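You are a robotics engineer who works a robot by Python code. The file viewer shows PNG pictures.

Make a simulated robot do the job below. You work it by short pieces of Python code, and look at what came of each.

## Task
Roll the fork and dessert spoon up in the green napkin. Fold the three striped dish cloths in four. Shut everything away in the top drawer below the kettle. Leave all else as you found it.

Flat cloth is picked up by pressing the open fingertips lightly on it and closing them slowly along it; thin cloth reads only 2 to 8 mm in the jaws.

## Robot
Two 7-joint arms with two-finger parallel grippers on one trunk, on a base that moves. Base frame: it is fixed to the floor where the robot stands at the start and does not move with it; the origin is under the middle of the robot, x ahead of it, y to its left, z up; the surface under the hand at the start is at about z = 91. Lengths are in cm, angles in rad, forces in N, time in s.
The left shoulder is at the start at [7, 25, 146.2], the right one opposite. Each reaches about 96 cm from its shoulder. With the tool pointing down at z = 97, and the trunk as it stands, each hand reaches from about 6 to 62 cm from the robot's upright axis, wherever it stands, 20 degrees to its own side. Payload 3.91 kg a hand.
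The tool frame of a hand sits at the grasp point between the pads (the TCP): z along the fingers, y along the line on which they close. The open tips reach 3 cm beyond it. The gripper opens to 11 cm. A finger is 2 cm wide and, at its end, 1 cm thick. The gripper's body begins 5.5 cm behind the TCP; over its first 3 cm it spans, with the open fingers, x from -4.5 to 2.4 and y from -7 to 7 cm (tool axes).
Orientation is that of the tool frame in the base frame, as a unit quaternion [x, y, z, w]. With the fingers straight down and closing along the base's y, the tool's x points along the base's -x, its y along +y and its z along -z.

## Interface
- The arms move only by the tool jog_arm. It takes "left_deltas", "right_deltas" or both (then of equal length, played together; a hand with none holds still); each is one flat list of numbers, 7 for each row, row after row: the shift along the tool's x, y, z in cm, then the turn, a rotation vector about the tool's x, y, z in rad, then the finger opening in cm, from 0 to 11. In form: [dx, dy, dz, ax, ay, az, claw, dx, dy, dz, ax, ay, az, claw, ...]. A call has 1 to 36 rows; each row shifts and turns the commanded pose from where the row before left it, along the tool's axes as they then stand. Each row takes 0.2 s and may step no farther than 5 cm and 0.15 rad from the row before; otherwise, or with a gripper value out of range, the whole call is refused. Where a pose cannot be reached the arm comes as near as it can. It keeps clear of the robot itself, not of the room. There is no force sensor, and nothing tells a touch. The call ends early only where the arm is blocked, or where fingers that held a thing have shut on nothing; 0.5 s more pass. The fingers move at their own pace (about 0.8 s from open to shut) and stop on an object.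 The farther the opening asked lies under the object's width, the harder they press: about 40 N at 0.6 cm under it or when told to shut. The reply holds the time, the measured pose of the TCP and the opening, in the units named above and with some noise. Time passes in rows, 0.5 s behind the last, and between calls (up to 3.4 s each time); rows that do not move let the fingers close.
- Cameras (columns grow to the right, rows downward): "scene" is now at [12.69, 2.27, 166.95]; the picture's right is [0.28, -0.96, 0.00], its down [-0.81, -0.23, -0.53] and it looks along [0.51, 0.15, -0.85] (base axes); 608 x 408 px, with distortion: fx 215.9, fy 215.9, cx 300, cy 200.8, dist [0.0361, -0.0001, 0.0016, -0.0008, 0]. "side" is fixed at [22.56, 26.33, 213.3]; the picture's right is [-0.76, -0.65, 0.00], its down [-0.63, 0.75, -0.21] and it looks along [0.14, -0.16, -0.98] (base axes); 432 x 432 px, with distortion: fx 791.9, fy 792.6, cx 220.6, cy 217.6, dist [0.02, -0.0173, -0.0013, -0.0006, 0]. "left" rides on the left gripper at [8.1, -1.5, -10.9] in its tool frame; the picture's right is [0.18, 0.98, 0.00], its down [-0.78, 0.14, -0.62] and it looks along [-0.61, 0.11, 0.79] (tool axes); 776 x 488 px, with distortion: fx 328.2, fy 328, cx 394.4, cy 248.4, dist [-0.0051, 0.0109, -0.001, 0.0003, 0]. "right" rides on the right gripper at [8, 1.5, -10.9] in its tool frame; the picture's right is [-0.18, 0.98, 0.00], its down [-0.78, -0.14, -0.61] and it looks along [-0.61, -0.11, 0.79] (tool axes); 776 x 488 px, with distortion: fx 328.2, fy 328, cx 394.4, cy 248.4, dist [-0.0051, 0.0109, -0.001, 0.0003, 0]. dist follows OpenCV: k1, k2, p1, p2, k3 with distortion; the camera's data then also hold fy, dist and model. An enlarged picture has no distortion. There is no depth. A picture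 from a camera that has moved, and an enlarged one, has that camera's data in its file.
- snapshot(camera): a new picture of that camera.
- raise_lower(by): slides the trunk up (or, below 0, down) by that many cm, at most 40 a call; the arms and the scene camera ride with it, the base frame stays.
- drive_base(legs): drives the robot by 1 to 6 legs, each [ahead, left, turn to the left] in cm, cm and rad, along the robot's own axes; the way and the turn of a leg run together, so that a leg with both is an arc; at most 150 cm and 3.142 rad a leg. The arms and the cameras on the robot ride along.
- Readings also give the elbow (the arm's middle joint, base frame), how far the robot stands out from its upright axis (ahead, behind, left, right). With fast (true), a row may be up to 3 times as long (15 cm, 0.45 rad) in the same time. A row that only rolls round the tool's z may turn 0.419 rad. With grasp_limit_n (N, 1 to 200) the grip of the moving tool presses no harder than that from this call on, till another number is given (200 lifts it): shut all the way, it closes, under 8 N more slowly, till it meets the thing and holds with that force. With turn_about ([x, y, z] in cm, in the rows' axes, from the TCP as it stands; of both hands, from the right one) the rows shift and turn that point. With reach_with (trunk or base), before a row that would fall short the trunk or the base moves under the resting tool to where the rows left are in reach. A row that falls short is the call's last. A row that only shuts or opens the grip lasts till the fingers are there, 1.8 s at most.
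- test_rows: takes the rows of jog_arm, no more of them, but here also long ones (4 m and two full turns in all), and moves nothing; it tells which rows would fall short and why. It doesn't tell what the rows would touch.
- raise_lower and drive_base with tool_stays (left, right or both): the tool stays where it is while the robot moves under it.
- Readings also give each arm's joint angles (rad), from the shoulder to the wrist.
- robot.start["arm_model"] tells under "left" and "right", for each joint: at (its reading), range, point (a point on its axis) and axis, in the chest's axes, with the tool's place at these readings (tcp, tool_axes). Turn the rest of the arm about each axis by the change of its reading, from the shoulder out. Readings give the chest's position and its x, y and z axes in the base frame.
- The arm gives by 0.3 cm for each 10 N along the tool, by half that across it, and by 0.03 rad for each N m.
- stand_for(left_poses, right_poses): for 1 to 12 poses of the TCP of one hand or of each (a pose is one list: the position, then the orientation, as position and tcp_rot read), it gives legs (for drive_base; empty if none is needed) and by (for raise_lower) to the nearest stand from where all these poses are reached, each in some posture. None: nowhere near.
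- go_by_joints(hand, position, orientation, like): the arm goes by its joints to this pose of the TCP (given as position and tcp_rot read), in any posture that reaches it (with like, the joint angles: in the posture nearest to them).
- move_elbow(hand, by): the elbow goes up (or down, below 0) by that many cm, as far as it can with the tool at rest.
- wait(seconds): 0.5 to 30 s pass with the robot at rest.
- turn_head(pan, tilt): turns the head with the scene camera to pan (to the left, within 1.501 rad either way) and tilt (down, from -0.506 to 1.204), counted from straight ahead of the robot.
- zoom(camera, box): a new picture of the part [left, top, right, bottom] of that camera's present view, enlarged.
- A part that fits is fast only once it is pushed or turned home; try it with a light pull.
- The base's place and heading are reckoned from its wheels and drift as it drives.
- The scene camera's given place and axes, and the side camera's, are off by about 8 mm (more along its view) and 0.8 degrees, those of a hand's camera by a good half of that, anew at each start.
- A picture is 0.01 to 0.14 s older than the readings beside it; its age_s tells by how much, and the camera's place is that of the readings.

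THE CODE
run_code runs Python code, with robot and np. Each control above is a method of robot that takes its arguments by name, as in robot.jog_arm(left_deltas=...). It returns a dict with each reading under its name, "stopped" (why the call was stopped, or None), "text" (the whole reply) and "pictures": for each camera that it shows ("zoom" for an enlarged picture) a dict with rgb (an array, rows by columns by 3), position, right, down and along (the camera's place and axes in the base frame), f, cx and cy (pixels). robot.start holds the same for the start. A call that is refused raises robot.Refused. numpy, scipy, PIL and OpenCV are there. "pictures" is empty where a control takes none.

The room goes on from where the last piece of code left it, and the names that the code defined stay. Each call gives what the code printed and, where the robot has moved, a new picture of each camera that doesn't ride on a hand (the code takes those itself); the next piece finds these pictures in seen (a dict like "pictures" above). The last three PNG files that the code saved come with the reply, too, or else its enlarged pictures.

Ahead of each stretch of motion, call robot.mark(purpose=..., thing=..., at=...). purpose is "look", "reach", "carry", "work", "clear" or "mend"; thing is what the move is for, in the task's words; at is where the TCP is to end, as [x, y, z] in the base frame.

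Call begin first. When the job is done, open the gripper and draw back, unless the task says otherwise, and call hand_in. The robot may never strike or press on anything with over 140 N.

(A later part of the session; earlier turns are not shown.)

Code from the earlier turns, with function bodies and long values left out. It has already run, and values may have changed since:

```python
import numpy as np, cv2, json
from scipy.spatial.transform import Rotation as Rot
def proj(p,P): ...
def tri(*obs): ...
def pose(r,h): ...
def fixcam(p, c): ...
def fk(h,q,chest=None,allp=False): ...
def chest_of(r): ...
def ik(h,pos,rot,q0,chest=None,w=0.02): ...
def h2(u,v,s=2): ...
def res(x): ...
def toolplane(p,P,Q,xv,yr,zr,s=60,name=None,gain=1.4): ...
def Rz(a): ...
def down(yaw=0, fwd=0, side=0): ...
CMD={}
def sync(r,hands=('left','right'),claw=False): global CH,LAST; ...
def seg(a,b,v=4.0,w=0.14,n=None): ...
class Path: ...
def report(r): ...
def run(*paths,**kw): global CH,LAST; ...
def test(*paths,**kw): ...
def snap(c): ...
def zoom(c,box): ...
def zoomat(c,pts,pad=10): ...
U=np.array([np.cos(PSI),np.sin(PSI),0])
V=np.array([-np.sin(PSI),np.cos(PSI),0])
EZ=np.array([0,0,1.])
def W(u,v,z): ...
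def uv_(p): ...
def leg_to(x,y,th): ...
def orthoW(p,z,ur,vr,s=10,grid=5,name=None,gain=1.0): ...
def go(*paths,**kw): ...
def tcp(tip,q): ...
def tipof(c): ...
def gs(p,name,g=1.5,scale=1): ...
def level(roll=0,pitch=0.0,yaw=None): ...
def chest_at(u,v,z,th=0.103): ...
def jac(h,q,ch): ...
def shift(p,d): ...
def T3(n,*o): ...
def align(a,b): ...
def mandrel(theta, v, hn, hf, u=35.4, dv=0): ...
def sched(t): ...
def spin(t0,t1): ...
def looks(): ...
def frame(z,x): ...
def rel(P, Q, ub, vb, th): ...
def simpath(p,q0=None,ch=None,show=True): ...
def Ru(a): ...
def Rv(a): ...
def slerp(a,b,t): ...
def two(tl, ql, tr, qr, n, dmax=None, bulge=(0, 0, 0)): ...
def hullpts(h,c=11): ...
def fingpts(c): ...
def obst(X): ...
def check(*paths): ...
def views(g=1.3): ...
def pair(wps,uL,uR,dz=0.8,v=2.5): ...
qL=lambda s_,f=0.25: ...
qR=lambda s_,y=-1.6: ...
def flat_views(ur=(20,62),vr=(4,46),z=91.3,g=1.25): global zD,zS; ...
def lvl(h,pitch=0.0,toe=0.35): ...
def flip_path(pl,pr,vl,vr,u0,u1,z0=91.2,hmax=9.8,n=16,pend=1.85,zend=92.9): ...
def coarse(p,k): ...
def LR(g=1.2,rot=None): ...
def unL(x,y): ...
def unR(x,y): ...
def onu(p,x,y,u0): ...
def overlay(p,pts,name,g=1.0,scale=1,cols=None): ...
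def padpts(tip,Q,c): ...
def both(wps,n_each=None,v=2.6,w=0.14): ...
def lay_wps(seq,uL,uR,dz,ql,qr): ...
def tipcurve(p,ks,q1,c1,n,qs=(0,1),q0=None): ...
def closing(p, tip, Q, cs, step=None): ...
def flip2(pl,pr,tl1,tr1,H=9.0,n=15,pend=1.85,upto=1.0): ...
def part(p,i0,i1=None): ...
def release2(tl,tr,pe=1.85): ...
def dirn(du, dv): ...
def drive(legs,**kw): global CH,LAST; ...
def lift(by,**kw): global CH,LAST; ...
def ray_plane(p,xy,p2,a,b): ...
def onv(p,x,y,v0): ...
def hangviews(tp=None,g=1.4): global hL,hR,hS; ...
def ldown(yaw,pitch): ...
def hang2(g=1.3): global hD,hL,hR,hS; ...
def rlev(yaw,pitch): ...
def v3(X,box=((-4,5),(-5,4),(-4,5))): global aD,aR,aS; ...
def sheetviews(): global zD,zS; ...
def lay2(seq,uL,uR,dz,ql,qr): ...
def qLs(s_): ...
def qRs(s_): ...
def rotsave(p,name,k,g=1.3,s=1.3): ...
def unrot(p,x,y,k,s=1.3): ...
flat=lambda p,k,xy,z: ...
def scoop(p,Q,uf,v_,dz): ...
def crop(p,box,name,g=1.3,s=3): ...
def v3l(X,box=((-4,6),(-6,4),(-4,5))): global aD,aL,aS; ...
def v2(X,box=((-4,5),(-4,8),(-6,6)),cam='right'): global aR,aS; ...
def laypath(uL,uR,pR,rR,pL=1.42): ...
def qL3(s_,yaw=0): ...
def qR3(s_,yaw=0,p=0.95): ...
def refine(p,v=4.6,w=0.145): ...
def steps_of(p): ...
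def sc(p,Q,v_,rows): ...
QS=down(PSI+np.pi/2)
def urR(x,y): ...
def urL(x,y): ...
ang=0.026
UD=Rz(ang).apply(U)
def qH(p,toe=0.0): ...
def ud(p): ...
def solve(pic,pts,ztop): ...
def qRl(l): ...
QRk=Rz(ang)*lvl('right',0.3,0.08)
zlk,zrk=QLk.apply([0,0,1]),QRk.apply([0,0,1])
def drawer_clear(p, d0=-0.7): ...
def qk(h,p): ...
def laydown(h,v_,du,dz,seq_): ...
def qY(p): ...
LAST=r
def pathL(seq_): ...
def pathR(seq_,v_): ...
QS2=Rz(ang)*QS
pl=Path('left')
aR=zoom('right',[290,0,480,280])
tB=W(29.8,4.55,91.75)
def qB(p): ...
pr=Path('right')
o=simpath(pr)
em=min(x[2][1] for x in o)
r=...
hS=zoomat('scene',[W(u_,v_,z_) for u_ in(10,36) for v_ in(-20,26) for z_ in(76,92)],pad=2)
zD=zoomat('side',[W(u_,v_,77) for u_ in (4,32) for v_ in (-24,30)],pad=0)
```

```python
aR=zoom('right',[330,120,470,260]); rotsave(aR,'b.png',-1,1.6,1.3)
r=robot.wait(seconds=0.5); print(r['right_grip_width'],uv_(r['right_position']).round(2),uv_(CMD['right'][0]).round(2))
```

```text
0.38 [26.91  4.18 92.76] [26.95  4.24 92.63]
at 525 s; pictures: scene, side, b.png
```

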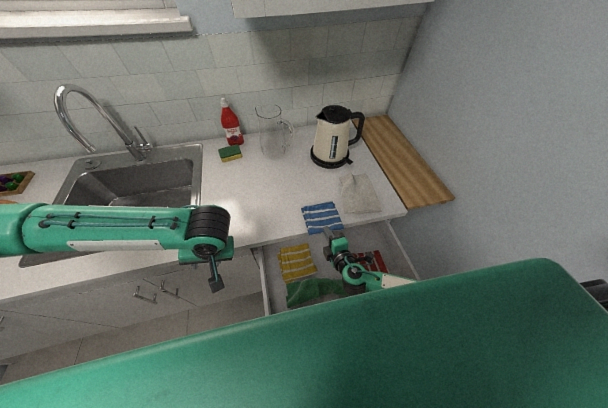

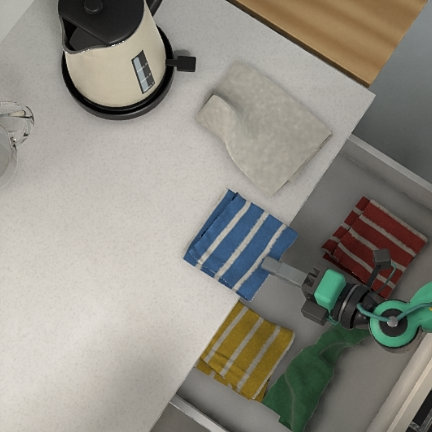

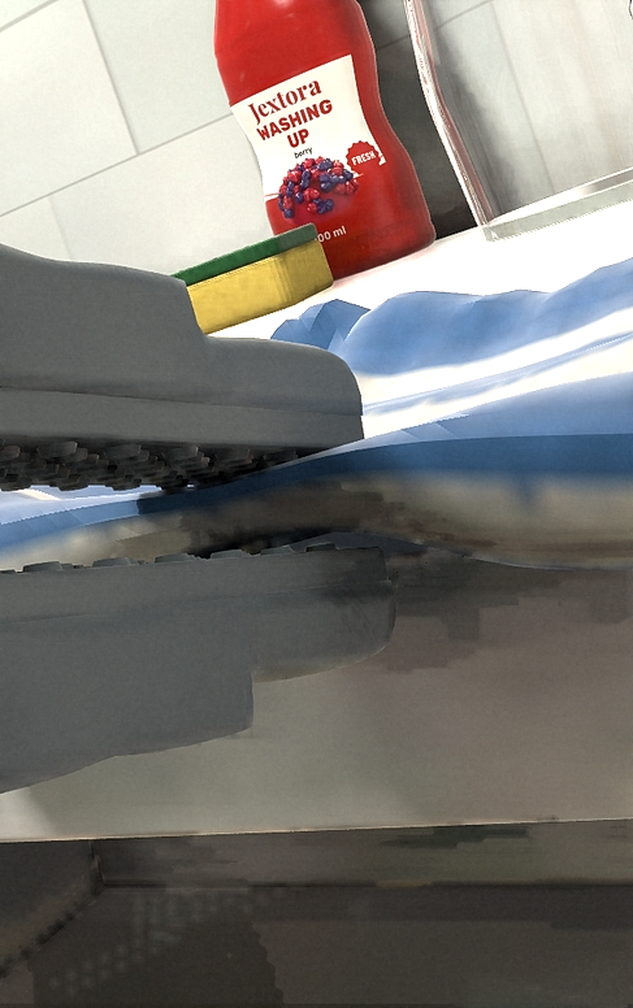

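```python
robot.mark(purpose='carry',thing='folded blue dish cloth',at=[float(x) for x in tcp(W(24.3,7.5,78.2),qB(1.25))])
r=go(pr)
gs(snap('right'),'b.png',1.5,1.3)
hS=zoomat('scene',[W(u_,v_,z_) for u_ in(10,36) for v_ in(-20,26) for z_ in(76,92)],pad=2); gs(hS,'a.png',1.6,2)
zD=zoomat('side',[W(u_,v_,77) for u_ in (4,32) for v_ in (-24,30)],pad=0); orthoW(zD,77,(4,32),(-24,30),s=22,grid=2,name='o2.png',gain=1.7)
```

```text
left pos [ 14.81  42.45 106.74] err [ 0.   -0.09 -0.06] rot err 0.005 grip 3.94 q [1.307, 0.651, -1.824, 2.29, 1.1, -1.775, 1.714] elbow [12.98, 72.1, 131.41]
right pos [22.62 -3.4  93.8 ] err [-0.17 -0.1   0.04] rot err 0.006 grip 0.4 q [0.03, 0.827, -0.496, 2.068, 0.791, -1.447, 0.672] elbow [-6.0, -31.69, 112.71]
t 530.4 stopped None base [-21.06, 20.86, 0.102] chest [-20.47, 20.81, 140.41]
at 531 s; pictures: scene, side, b.png, a.png, o2.png
```

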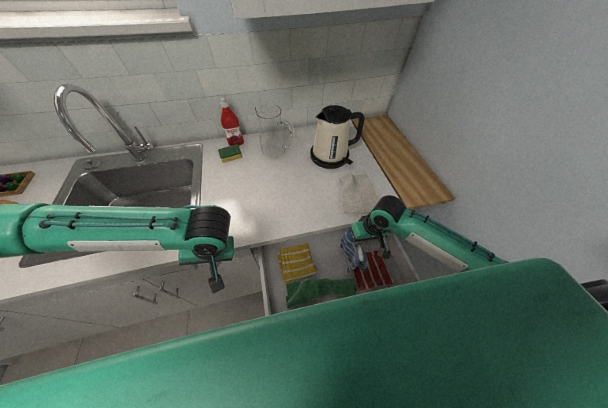

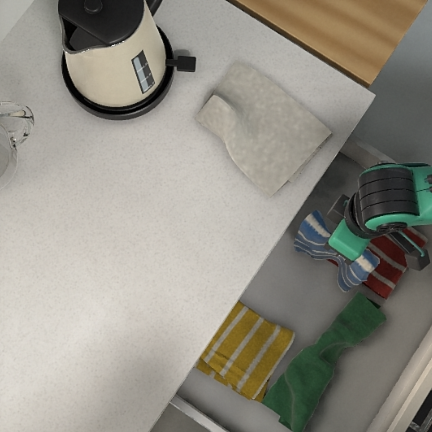

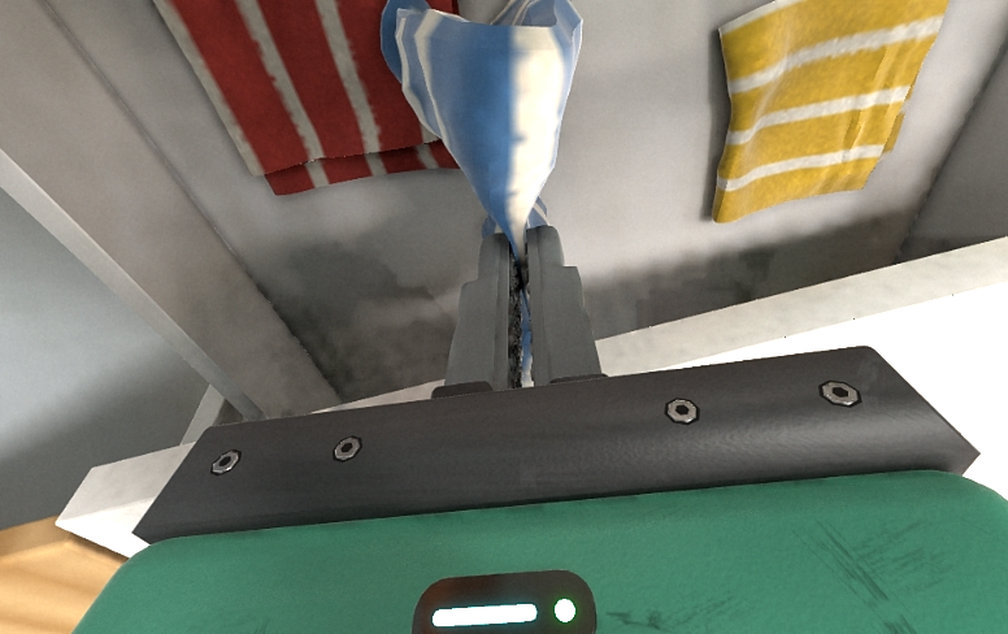

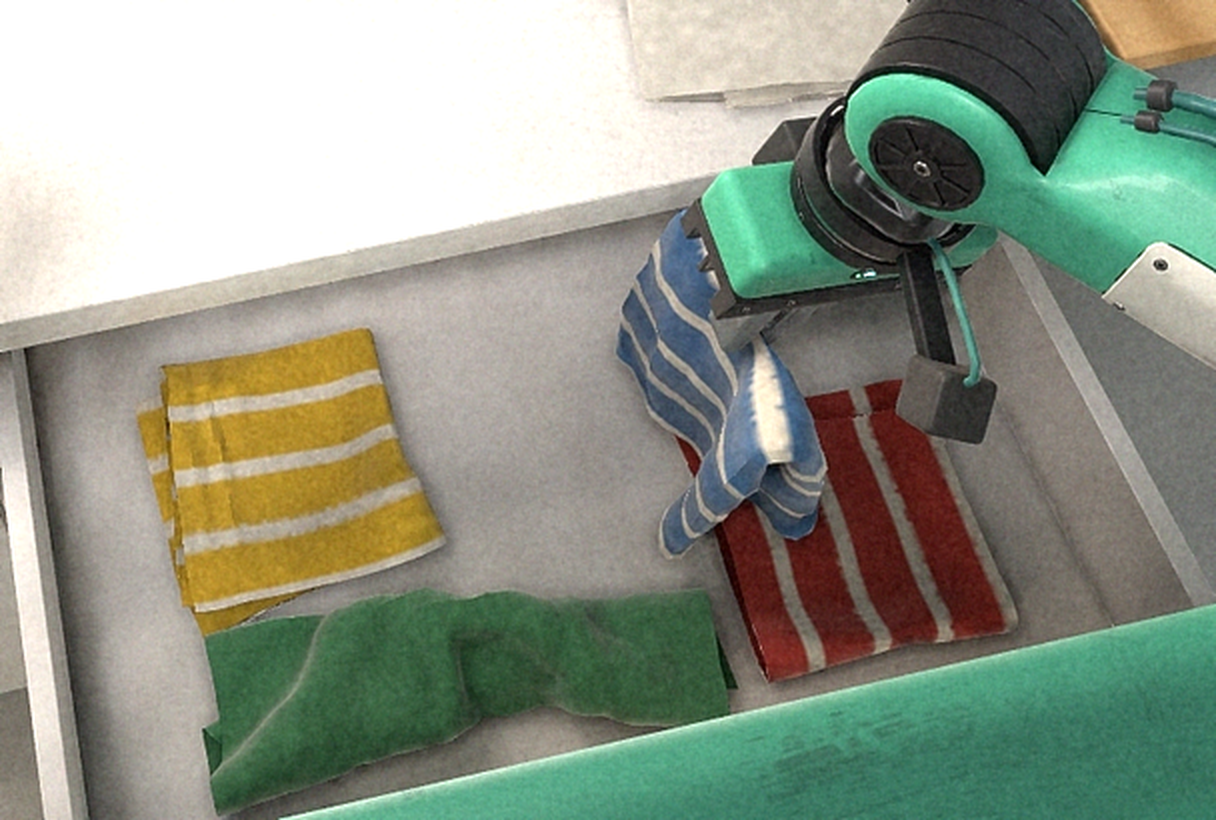

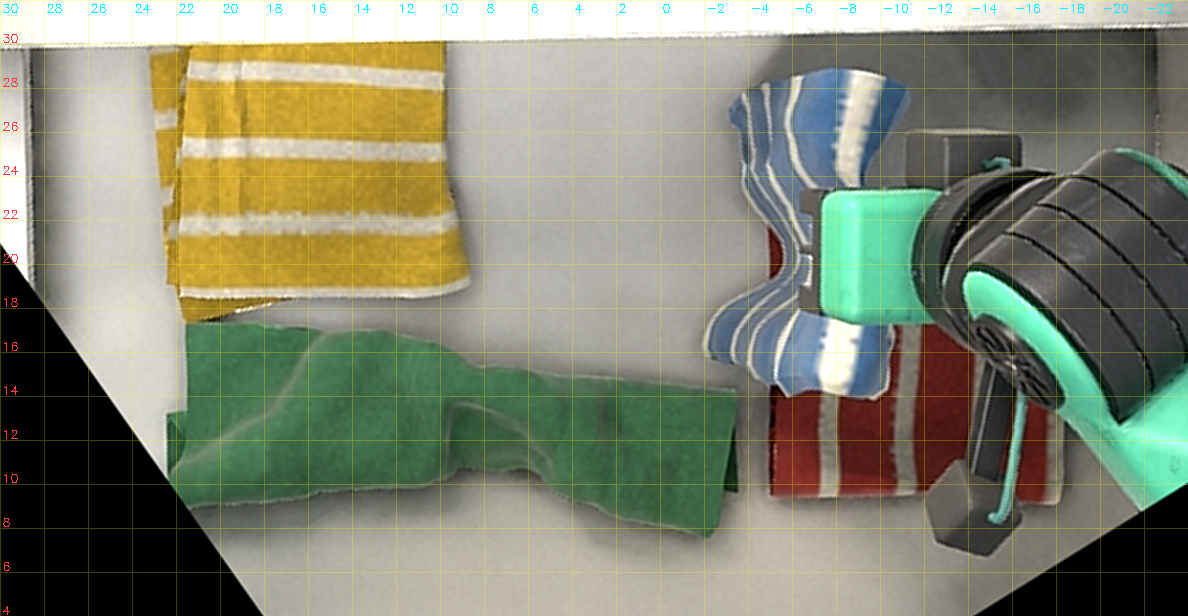

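```python
def pathB(seq_):
    p=Path('right')
    for u_,v_,z_,p_ in seq_: p.to(tcp(W(u_,v_,z_),qB(p_)),qB(p_),0,n=1)
    return p
pr=pathB([(22.9,-6.4,90.6,1.72),(23.2,-7.0,90.0,1.72),(23.4,-6.2,89.3,1.72),(23.7,-4.6,88.7,1.7),(24.1,-2.6,87.9,1.66),(24.3,-0.6,86.9,1.6),(24.4,1.3,85.5,1.54)])
o=simpath(pr,show=False); em=min(x[2][1] for x in o); print(em); check(pr,Path('left').hold(1))
if em>-36: r=go(pr)
gs(snap('right'),'b.png',1.5,1.3)
hS=zoomat('scene',[W(u_,v_,z_) for u_ in(10,36) for v_ in(-20,26) for z_ in(76,92)],pad=2); gs(hS,'a.png',1.6,2)
zD=zoomat('side',[W(u_,v_,77) for u_ in (4,32) for v_ in (-24,30)],pad=0); orthoW(zD,77,(4,32),(-24,30),s=22,grid=2,name='o2.png',gain=1.7)
```

```text
-31.57407922546804
right {'counter': 3.5, 'bag': 5.3}
left {}
between 23.4
left pos [ 14.81  42.54 106.73] err [ 0.   -0.   -0.07] rot err 0.005 grip 3.94 q [1.307, 0.651, -1.824, 2.29, 1.1, -1.775, 1.716] elbow [12.98, 72.1, 131.41]
right pos [23.92  3.63 88.55] err [ 0.   -0.04  0.06] rot err 0.004 grip 0.4 q [0.164, 0.6, -0.719, 1.923, 0.48, -1.583, 0.759] elbow [-2.29, -24.1, 107.4]
t 532.6 stopped None base [-21.06, 20.86, 0.102] chest [-20.43, 20.89, 140.39]
at 533 s; pictures: scene, side, b.png, a.png, o2.png
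```

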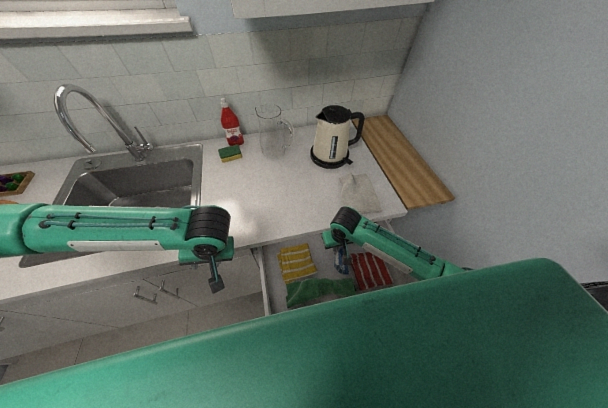

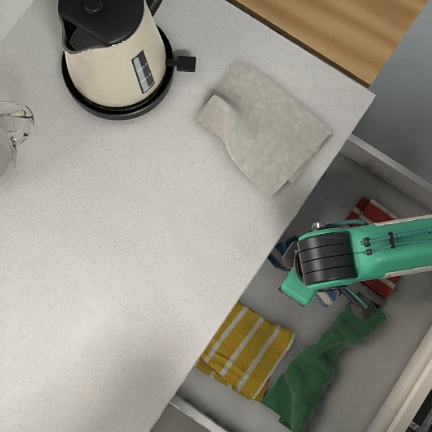

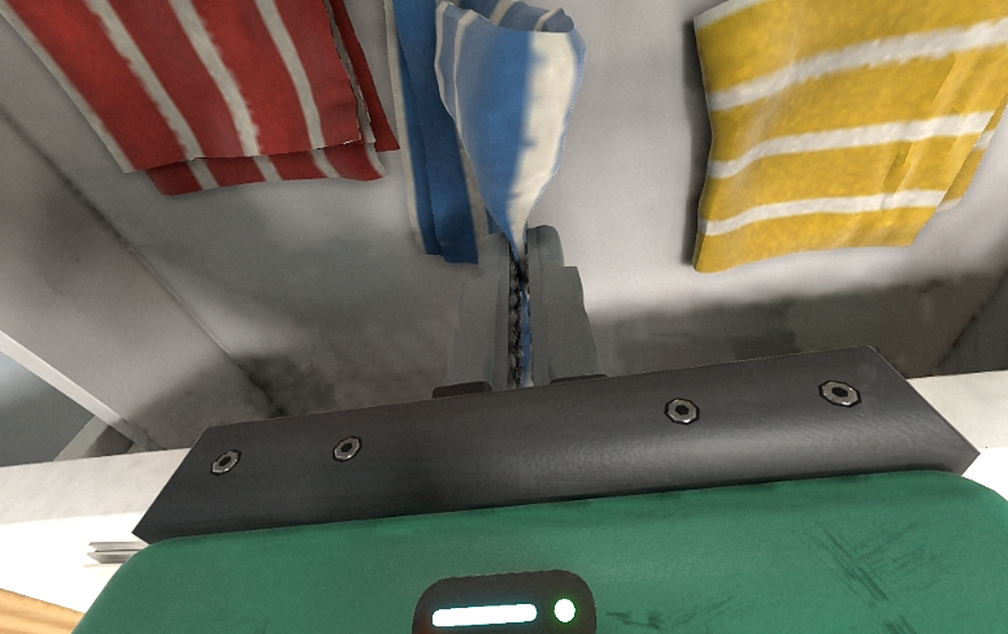

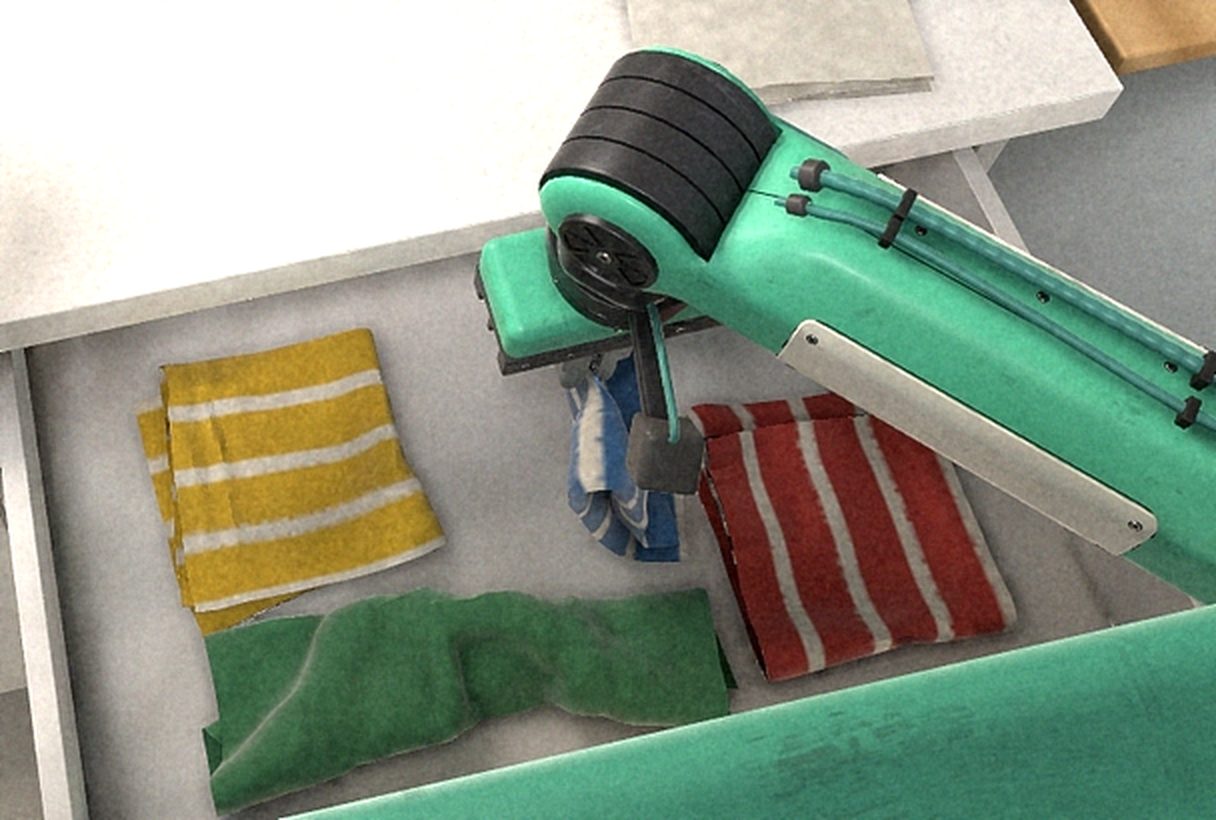

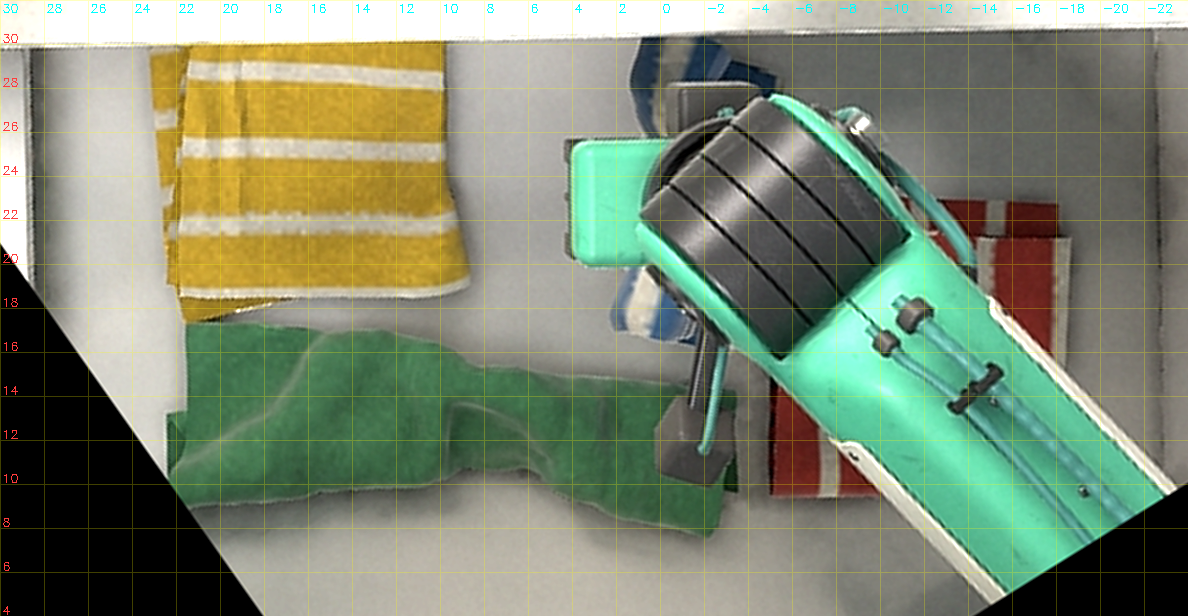

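```python
pr=pathB([(24.4,3.0,83.8,1.48),(24.4,4.6,81.9,1.41),(24.4,5.9,80.2,1.34),(24.4,6.8,78.9,1.28),(24.4,7.3,78.2,1.24)])
n0=len(pr.L); tr=tipof(pr.end); qr=pr.end[1]
pr.to(tcp(tr+EZ*0.11,qr),qr,0,n=1)
for b,dz,c in[(0.05,0.25,1.0),(0.2,0.55,2.0),(0.5,1.2,2.6),(0.9,2.4,2.8),(1.2,4.2,3.0),(1.2,6.5,3.2)]:
    pr.to(tcp(tr+V*b+EZ*dz-U*0.15*dz,qr),qr,c,n=1)
o=simpath(pr,show=False); em=min(x[2][1] for x in o); print(em); check(pr,Path('left').hold(1))
r=go(part(pr,0,n0))
if not r['stopped']:
    robot.mark(purpose='clear',thing='folded blue dish cloth',at=[float(x) for x in pr.end[0]])
    r=go(part(pr,n0+1))
gs(snap('right'),'b.png',1.5,1.3)
hS=zoomat('scene',[W(u_,v_,z_) for u_ in(6,36) for v_ in(-20,26) for z_ in(76,92)],pad=2); gs(hS,'a.png',1.6,2)
```

```text
-21.419557402543106
right {'counter': 1.1, 'bag': 6.8}
left {}
between 10.1
left pos [ 14.79  42.56 106.72] err [-0.02  0.02 -0.08] rot err 0.005 grip 3.94 q [1.307, 0.651, -1.824, 2.29, 1.1, -1.775, 1.716] elbow [12.98, 72.1, 131.41]
right pos [23.16 10.51 81.28] err [-0.08 -0.01  0.25] rot err 0.007 grip 0.41 q [0.251, 0.349, -0.958, 1.634, 0.126, -1.702, 0.871] elbow [0.3, -14.39, 103.79]
t 534.3 stopped None base [-21.06, 20.86, 0.102] chest [-20.44, 20.93, 140.39]
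left pos [ 14.81  42.56 106.72] err [ 0.    0.02 -0.08] rot err 0.005 grip 3.94 q [1.307, 0.651, -1.824, 2.29, 1.1, -1.775, 1.716] elbow [12.98, 72.1, 131.41]
right pos [22.1  11.65 87.64] err [-0.06  0.03  0.11] rot err 0.004 grip 3.04 q [0.26, 0.349, -0.935, 1.801, 0.145, -1.881, 0.867] elbow [0.7, -14.28, 103.87]
t 536.1 stopped None base [-21.06, 20.86, 0.102] chest [-20.43, 20.91, 140.39]
at 536 s; pictures: scene, side, b.png, a.png
```

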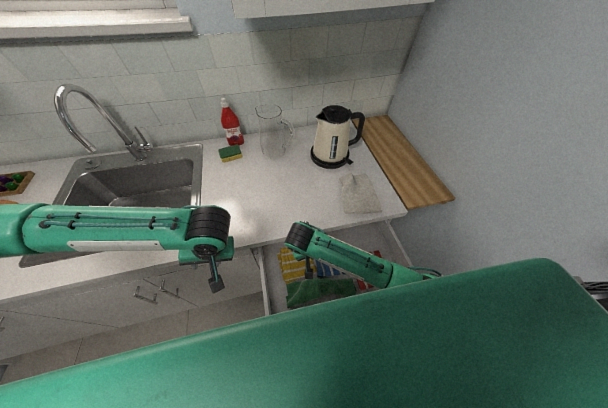

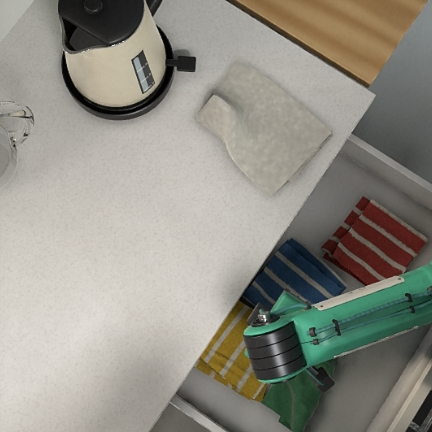

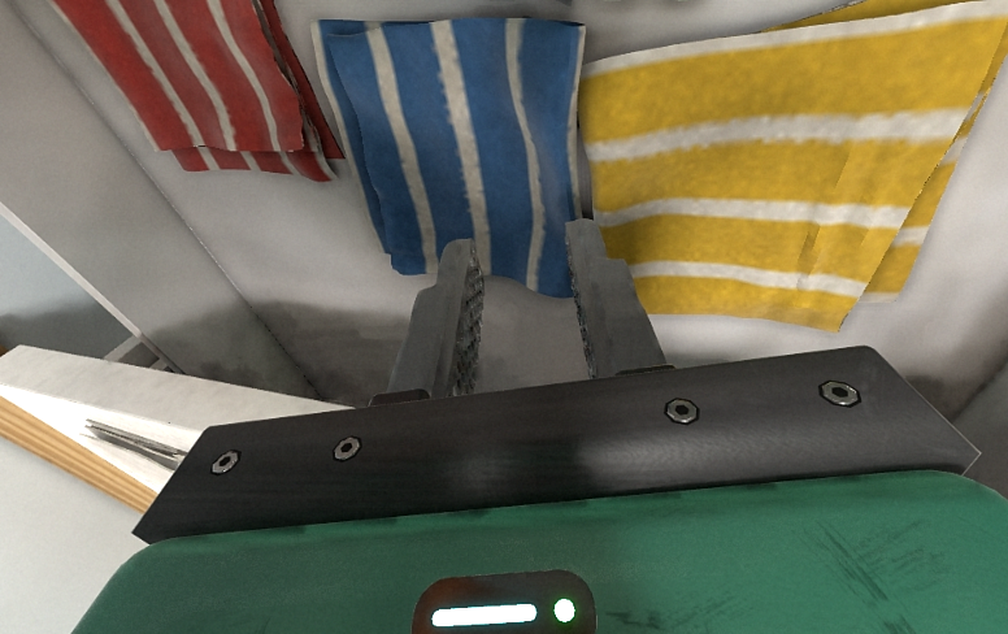

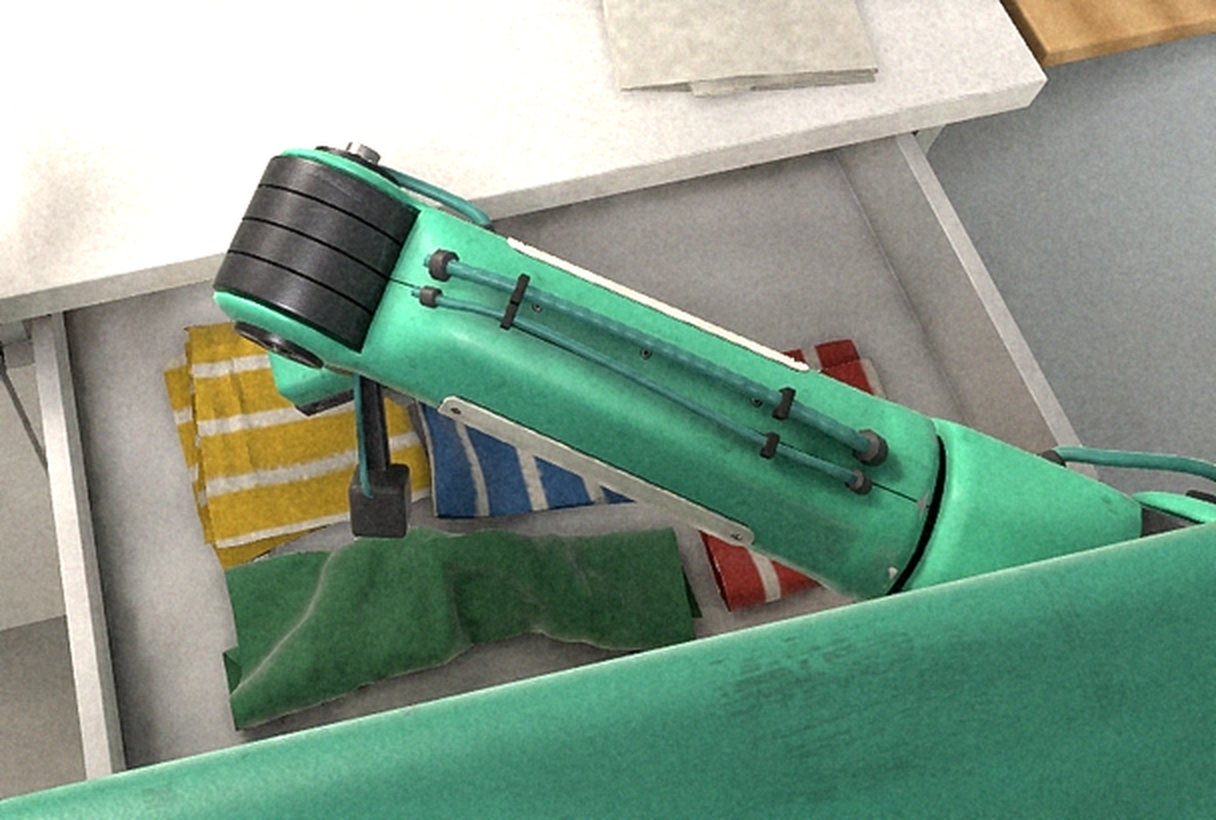

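```python
QH2=qH(0.45); zh2=QH2.apply([0,0,1]); bar2=W(-6.5,2.85,80.6)
pr=Path('right')
tipcurve(pr,[tipof(CMD['right']),W(19,7.5,90.5),W(8,5.5,94),W(-3,3.7,93.5),W(-9.3,3.0,89),bar2-4.0*zh2],QH2,3.8,19,qs=(0,0.92))
o=simpath(pr); em=min(x[2][1] for x in o); print(em,steps_of(pr),drawer_clear(pr)); check(pr,Path('left').hold(1))
hb=min(np.hypot((x-bar2)@UD,x[2]-bar2[2]) for P,Q,c in pr.L for x in [tipof((P,Q,c))+Q.apply([0,s*(c/2+k),0]) for s in(-1,1) for k in(0,1)]); print('bar',hb)
test(pr)
```

```text
[ 0.27  0.38 -0.99  1.88  0.11 -1.92  0.84] e0.0 elbow [ -1. -15. 104.] wrist [ 19.  16. 107.]
[ 0.24  0.47 -1.15  2.12 -0.08 -2.01  0.73] e0.0 elbow [ -2. -19. 105.] wrist [ 10.  16. 110.]
[ 0.09  0.55 -1.29  2.29 -0.44 -2.01  0.56] e0.0 elbow [ -8. -22. 106.] wrist [ -1.  14. 111.]
[ 0.04  0.66 -1.58  2.32 -0.76 -1.96  0.52] e0.0 elbow [-10. -25. 108.] wrist [-11.  12. 109.]
[-0.02  0.74 -1.83  2.25 -1.08 -1.92  0.48] e0.0 elbow [-13. -28. 110.] wrist [-21.   8. 106.]
[-0.05  0.75 -1.99  2.02 -1.29 -1.85  0.5 ] e0.0 elbow [-14. -28. 110.] wrist [-28.   4. 100.]
[-0.04  0.7  -2.01  1.77 -1.3  -1.77  0.59] e0.0 elbow [-14. -27. 109.] wrist [-30.   2.  92.]
[-0.04  0.7  -2.01  1.77 -1.3  -1.77  0.59] e0.0 elbow [-14. -27. 109.] wrist [-30.   2.  92.]
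-28.322664489241298 (np.float64(2.83), np.float64(0.096), 19) 3.5
right {'counter': 5.4}
left {}
between 8.6
bar 4.428317965096905
every row is in reach
at 536 s; pictures: scene, side
```

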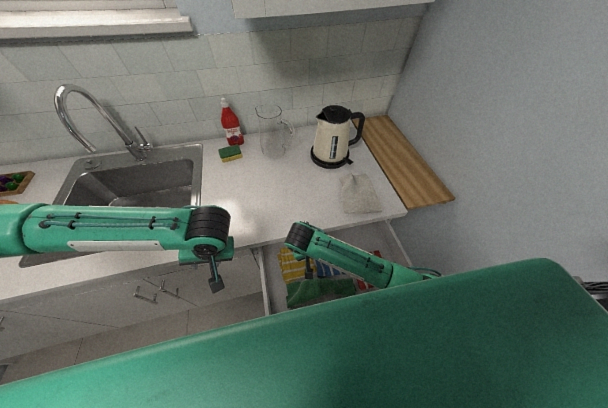

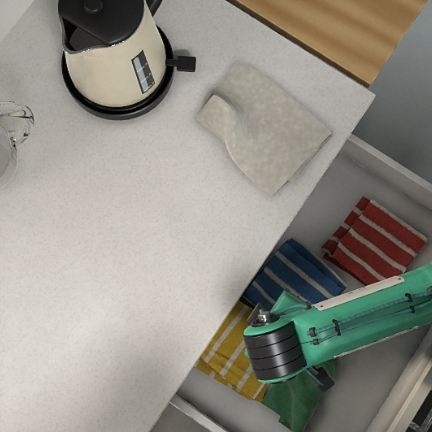

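```python
pr=Path('right'); Qm_=Rz(ang-0.55)*lvl('right',1.2,0.1)
tipcurve(pr,[tipof(CMD['right']),W(19,7.5,90.5),W(8,5.3,94)],Qm_,3.5,8)
tipcurve(pr,[tipof(pr.end),W(-3,3.7,93.5),W(-9.3,3.0,89),bar2-4.0*zh2],QH2,3.8,11,qs=(0,0.85))
o=simpath(pr); em=min(x[2][1] for x in o); print(em,steps_of(pr),drawer_clear(pr)); check(pr,Path('left').hold(1))
robot.mark(purpose='reach',thing='top drawer handle',at=[float(x) for x in tcp(bar2+1.8*zh2,QH2)])
if em>-35: r=go(pr)
aR=zoom('right',[230,60,560,330]); rotsave(aR,'b.png',-1,1.3,1.3)
hS=zoomat('scene',[W(u_,v_,z_) for u_ in(6,34) for v_ in(-22,28) for z_ in(76,82)],pad=2); gs(hS,'a.png',1.6,2)
zD=zoomat('side',[W(u_,v_,77) for u_ in (-10,32) for v_ in (-24,30)],pad=0); orthoW(zD,77,(0,32),(-24,30),s=22,grid=2,name='o2.png',gain=1.7)
```

```text
[ 0.27  0.39 -0.97  1.89  0.15 -1.9   0.79] e0.0 elbow [ -1. -16. 104.] wrist [ 19.  15. 108.]
[ 0.27  0.55 -1.11  2.17  0.15 -1.89  0.59] e0.0 elbow [ -1. -22. 107.] wrist [ 12.  13. 112.]
[ 0.24  0.73 -1.29  2.39  0.05 -1.8   0.4 ] e0.0 elbow [ -3. -27. 110.] wrist [  3.   9. 114.]
[ 0.13  0.82 -1.57  2.47 -0.41 -1.74  0.35] e0.0 elbow [ -8. -30. 112.] wrist [ -8.   7. 113.]
[ 0.    0.84 -1.82  2.36 -0.94 -1.75  0.36] e0.0 elbow [-12. -31. 112.] wrist [-19.   5. 109.]
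[-0.07  0.79 -1.96  2.06 -1.28 -1.77  0.45] e0.0 elbow [-14. -30. 111.] wrist [-28.   3. 101.]
[-0.07  0.71 -1.96  1.77 -1.33 -1.74  0.58] e0.0 elbow [-15. -27. 109.] wrist [-30.   2.  92.]
[-0.07  0.71 -1.96  1.77 -1.33 -1.74  0.58] e0.0 elbow [-15. -27. 109.] wrist [-30.   2.  92.]
-30.88753206615082 (np.float64(2.89), np.float64(0.129), 19) 4.0
right {'counter': 5.5}
left {}
between 9.8
left pos [ 14.82  42.5  106.73] err [ 0.01 -0.04 -0.07] rot err 0.005 grip 3.94 q [1.309, 0.651, -1.822, 2.286, 1.101, -1.775, 1.71] elbow [12.98, 72.1, 131.41]
right pos [-13.11   1.45  83.78] err [-0.11 -0.01  0.14] rot err 0.001 grip 3.64 q [-0.124, 0.723, -1.897, 1.77, -1.363, -1.703, 0.569] elbow [-13.41, -28.69, 109.42]
t 540.3 stopped None base [-21.06, 20.86, 0.102] chest [-20.58, 20.85, 140.33]
at 540 s; pictures: scene, side, b.png, a.png, o2.png
```

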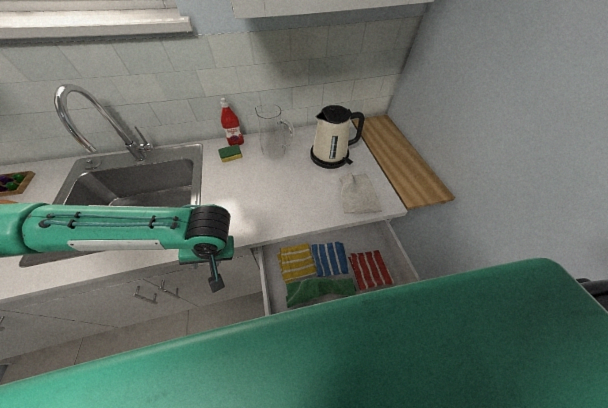

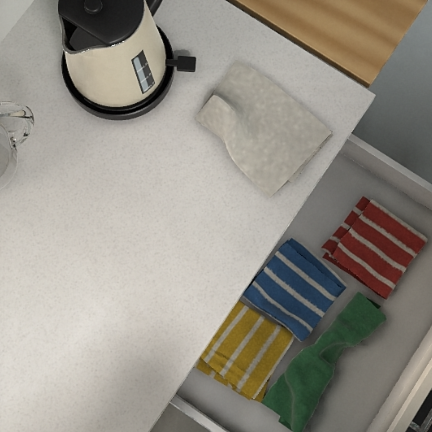

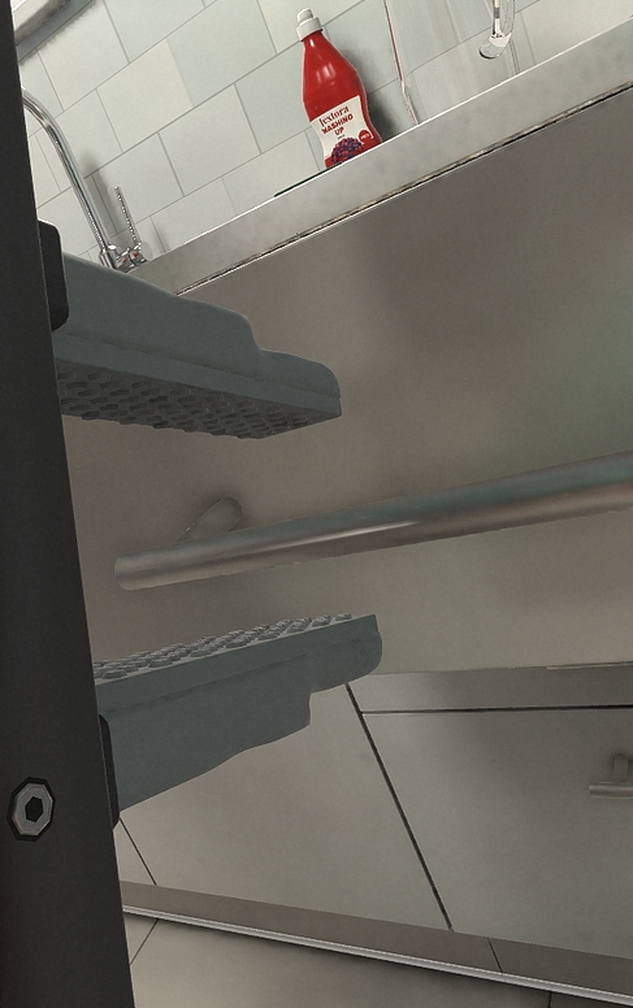

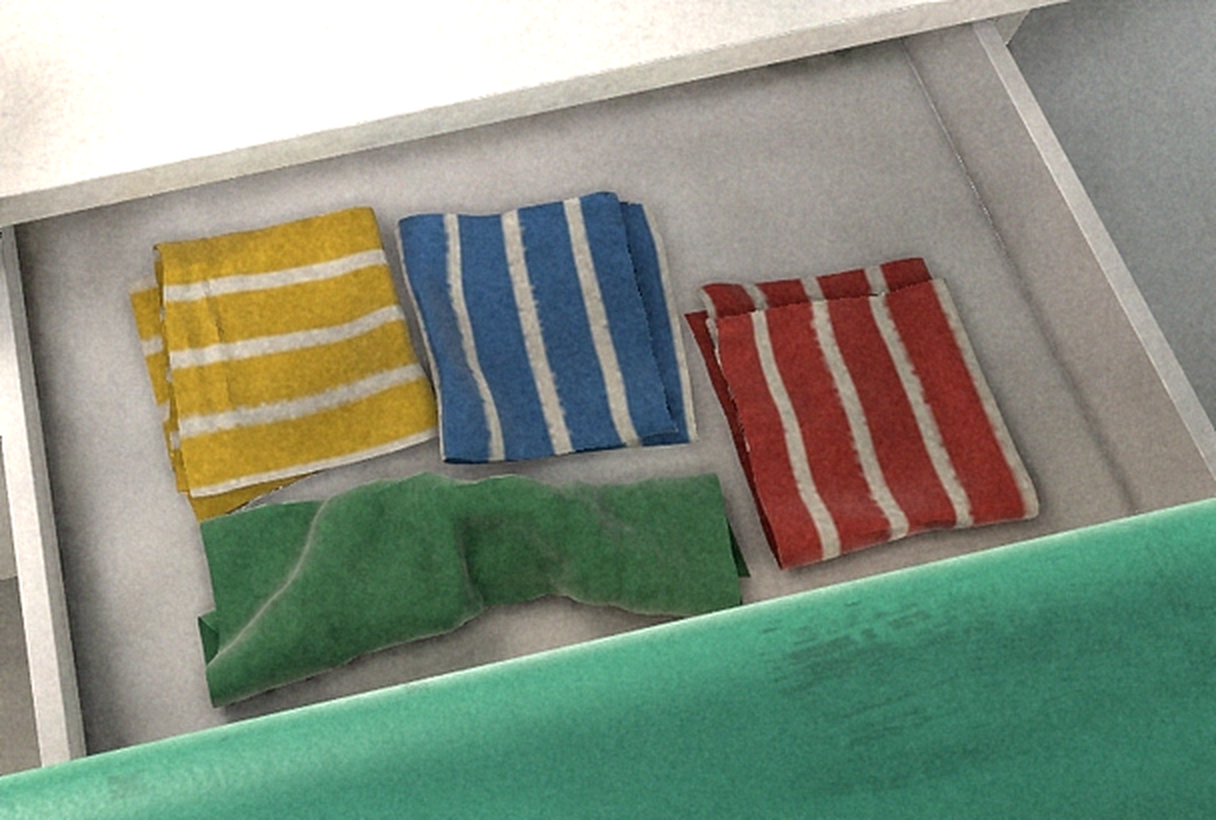

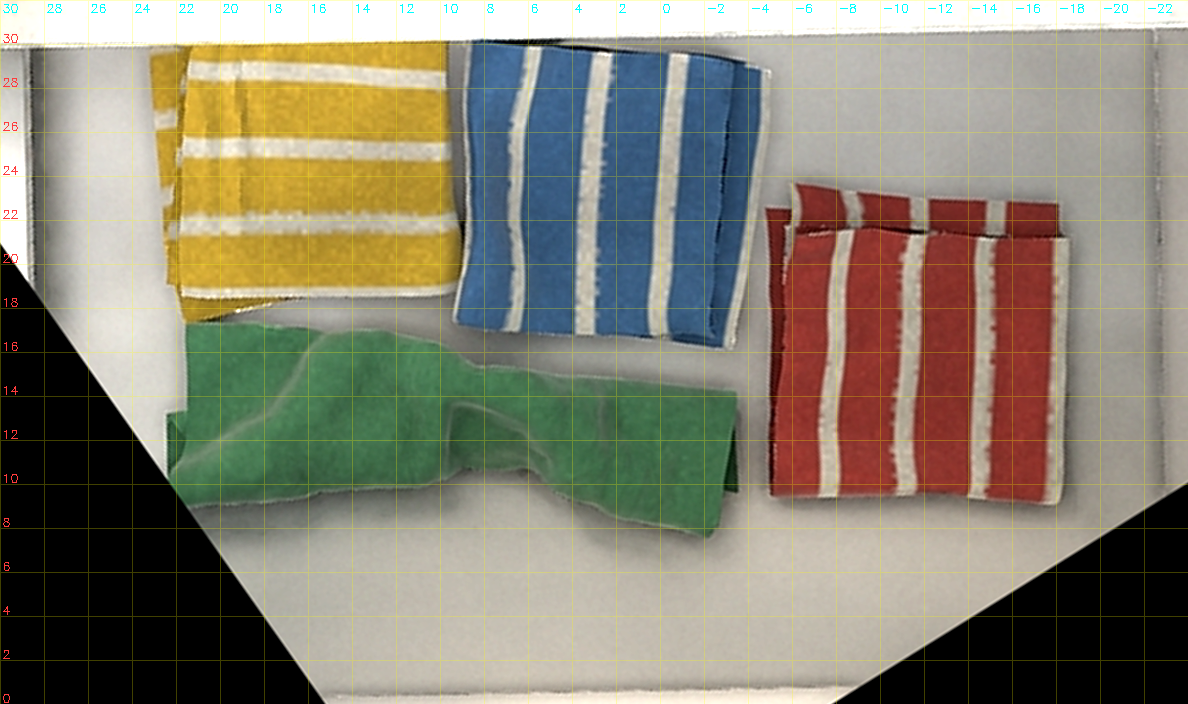

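```python
tm=np.array(LAST['right_position'])+Rot.from_quat(LAST['right_tcp_rot']).apply([0,0,3]); Qm=Rot.from_quat(LAST['right_tcp_rot'])
for xy in[(300,543),(450,516)]:
    for u0 in(-6.8,-6.4):
        X=onu(aR,*unrot(aR,*xy,-1),u0); print(u0,uv_(X).round(2),Qm.inv().apply(X-tm).round(2))
print('left end',uv_(onv(aR,*unrot(aR,117,572,-1),13.3-0.95)).round(2))
hD=zoom('side',[390,340,432,432]); gs(hD,'c.png',1.8,1.6)
```

```text
-6.8 [-6.8   5.38 80.69] [-2.53  0.09  3.91]
-6.4 [-6.4   5.65 80.52] [-2.79  0.07  4.35]
-6.8 [-6.8   1.44 80.76] [1.4  0.07 3.79]
-6.4 [-6.4   1.61 80.58] [1.25 0.05 4.23]
left end [-6.48 12.35 80.57]
at 540 s; pictures: c.png
```

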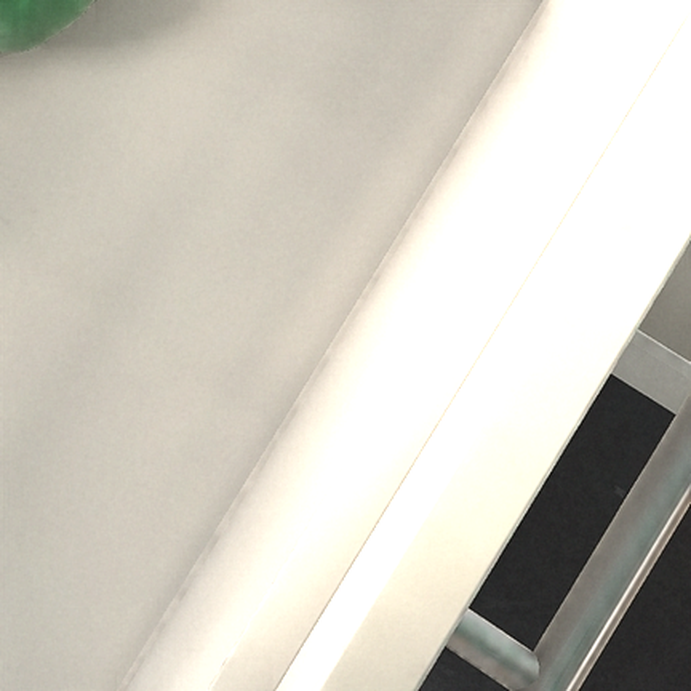

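```python
tH2=tipof(CMD['right'])+QH2.apply([0,0.05,5.8])
pr=Path('right').to(tcp(tH2,QH2),QH2,3.2,n=3); closing(pr,tH2,QH2,[2.0,0,0],step=zh2*0.11)
r=go(pr,grasp_limit_n=40)
p_open=np.array(r['right_position']); print(r['right_grip_width'])
pr=Path('right')
for d in [0.5,1.4,2.8,4.6,6.8,9.2,11.7,14.2,16.7,19.2,21.7,24.2,26.6,28.8,30.8,32.5,33.9,35.0,35.8,36.4,36.85]:
    pr.to(tcp(tH2+d*UD+EZ*0.25*d/36.5,QH2),QH2,0,n=1)
o=simpath(pr,show=False); em=min(x[2][1] for x in o); print(em); check(pr)
if 0.8<r['right_grip_width']<1.6 and em>-35 and not r['stopped']:
    robot.mark(purpose='work',thing='top drawer, push shut',at=[float(x) for x in pr.end[0]])
    r=go(pr)
    print('travel',(np.array(r['right_position'])-p_open)@UD)
aR=zoom('right',[200,0,600,330]); rotsave(aR,'b.png',-1,1.3,1.3)
hS=zoomat('scene',[W(u_,v_,z_) for u_ in(28,33) for v_ in(-24,36) for z_ in(60,92)],pad=2); gs(hS,'a.png',1.5,2)
```

```text
left pos [ 14.8   42.51 106.73] err [-0.01 -0.03 -0.07] rot err 0.005 grip 3.94 q [1.307, 0.651, -1.826, 2.286, 1.1, -1.773, 1.71] elbow [12.98, 72.1, 131.41]
right pos [-7.86  2.14 81.21] err [-0.12  0.04  0.18] rot err 0.003 grip 1.18 q [-0.044, 0.712, -1.855, 1.737, -1.283, -1.616, 0.588] elbow [-10.91, -28.11, 108.99]
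t 541.9 stopped None base [-21.06, 20.86, 0.102] chest [-20.59, 20.87, 140.48]
1.18
-27.908825443306373
right {'counter': 1.9, 'bag': 7.8}
left pos [ 14.68  42.46 106.79] err [-0.13 -0.08 -0.01] rot err 0.004 grip 3.94 q [1.307, 0.651, -1.826, 2.292, 1.098, -1.775, 1.716] elbow [12.98, 72.1, 131.41]
right pos [28.33  6.44 81.48] err [-0.42 -0.1   0.15] rot err 0.007 grip 1.18 q [0.454, 0.675, -1.604, 1.625, -0.785, -1.101, 0.429] elbow [4.99, -25.3, 111.3]
t 546.2 stopped None base [-21.07, 20.86, 0.102] chest [-20.55, 20.86, 140.45]
travel 36.444425493004715
at 546 s; pictures: scene, side, b.png, a.png
```

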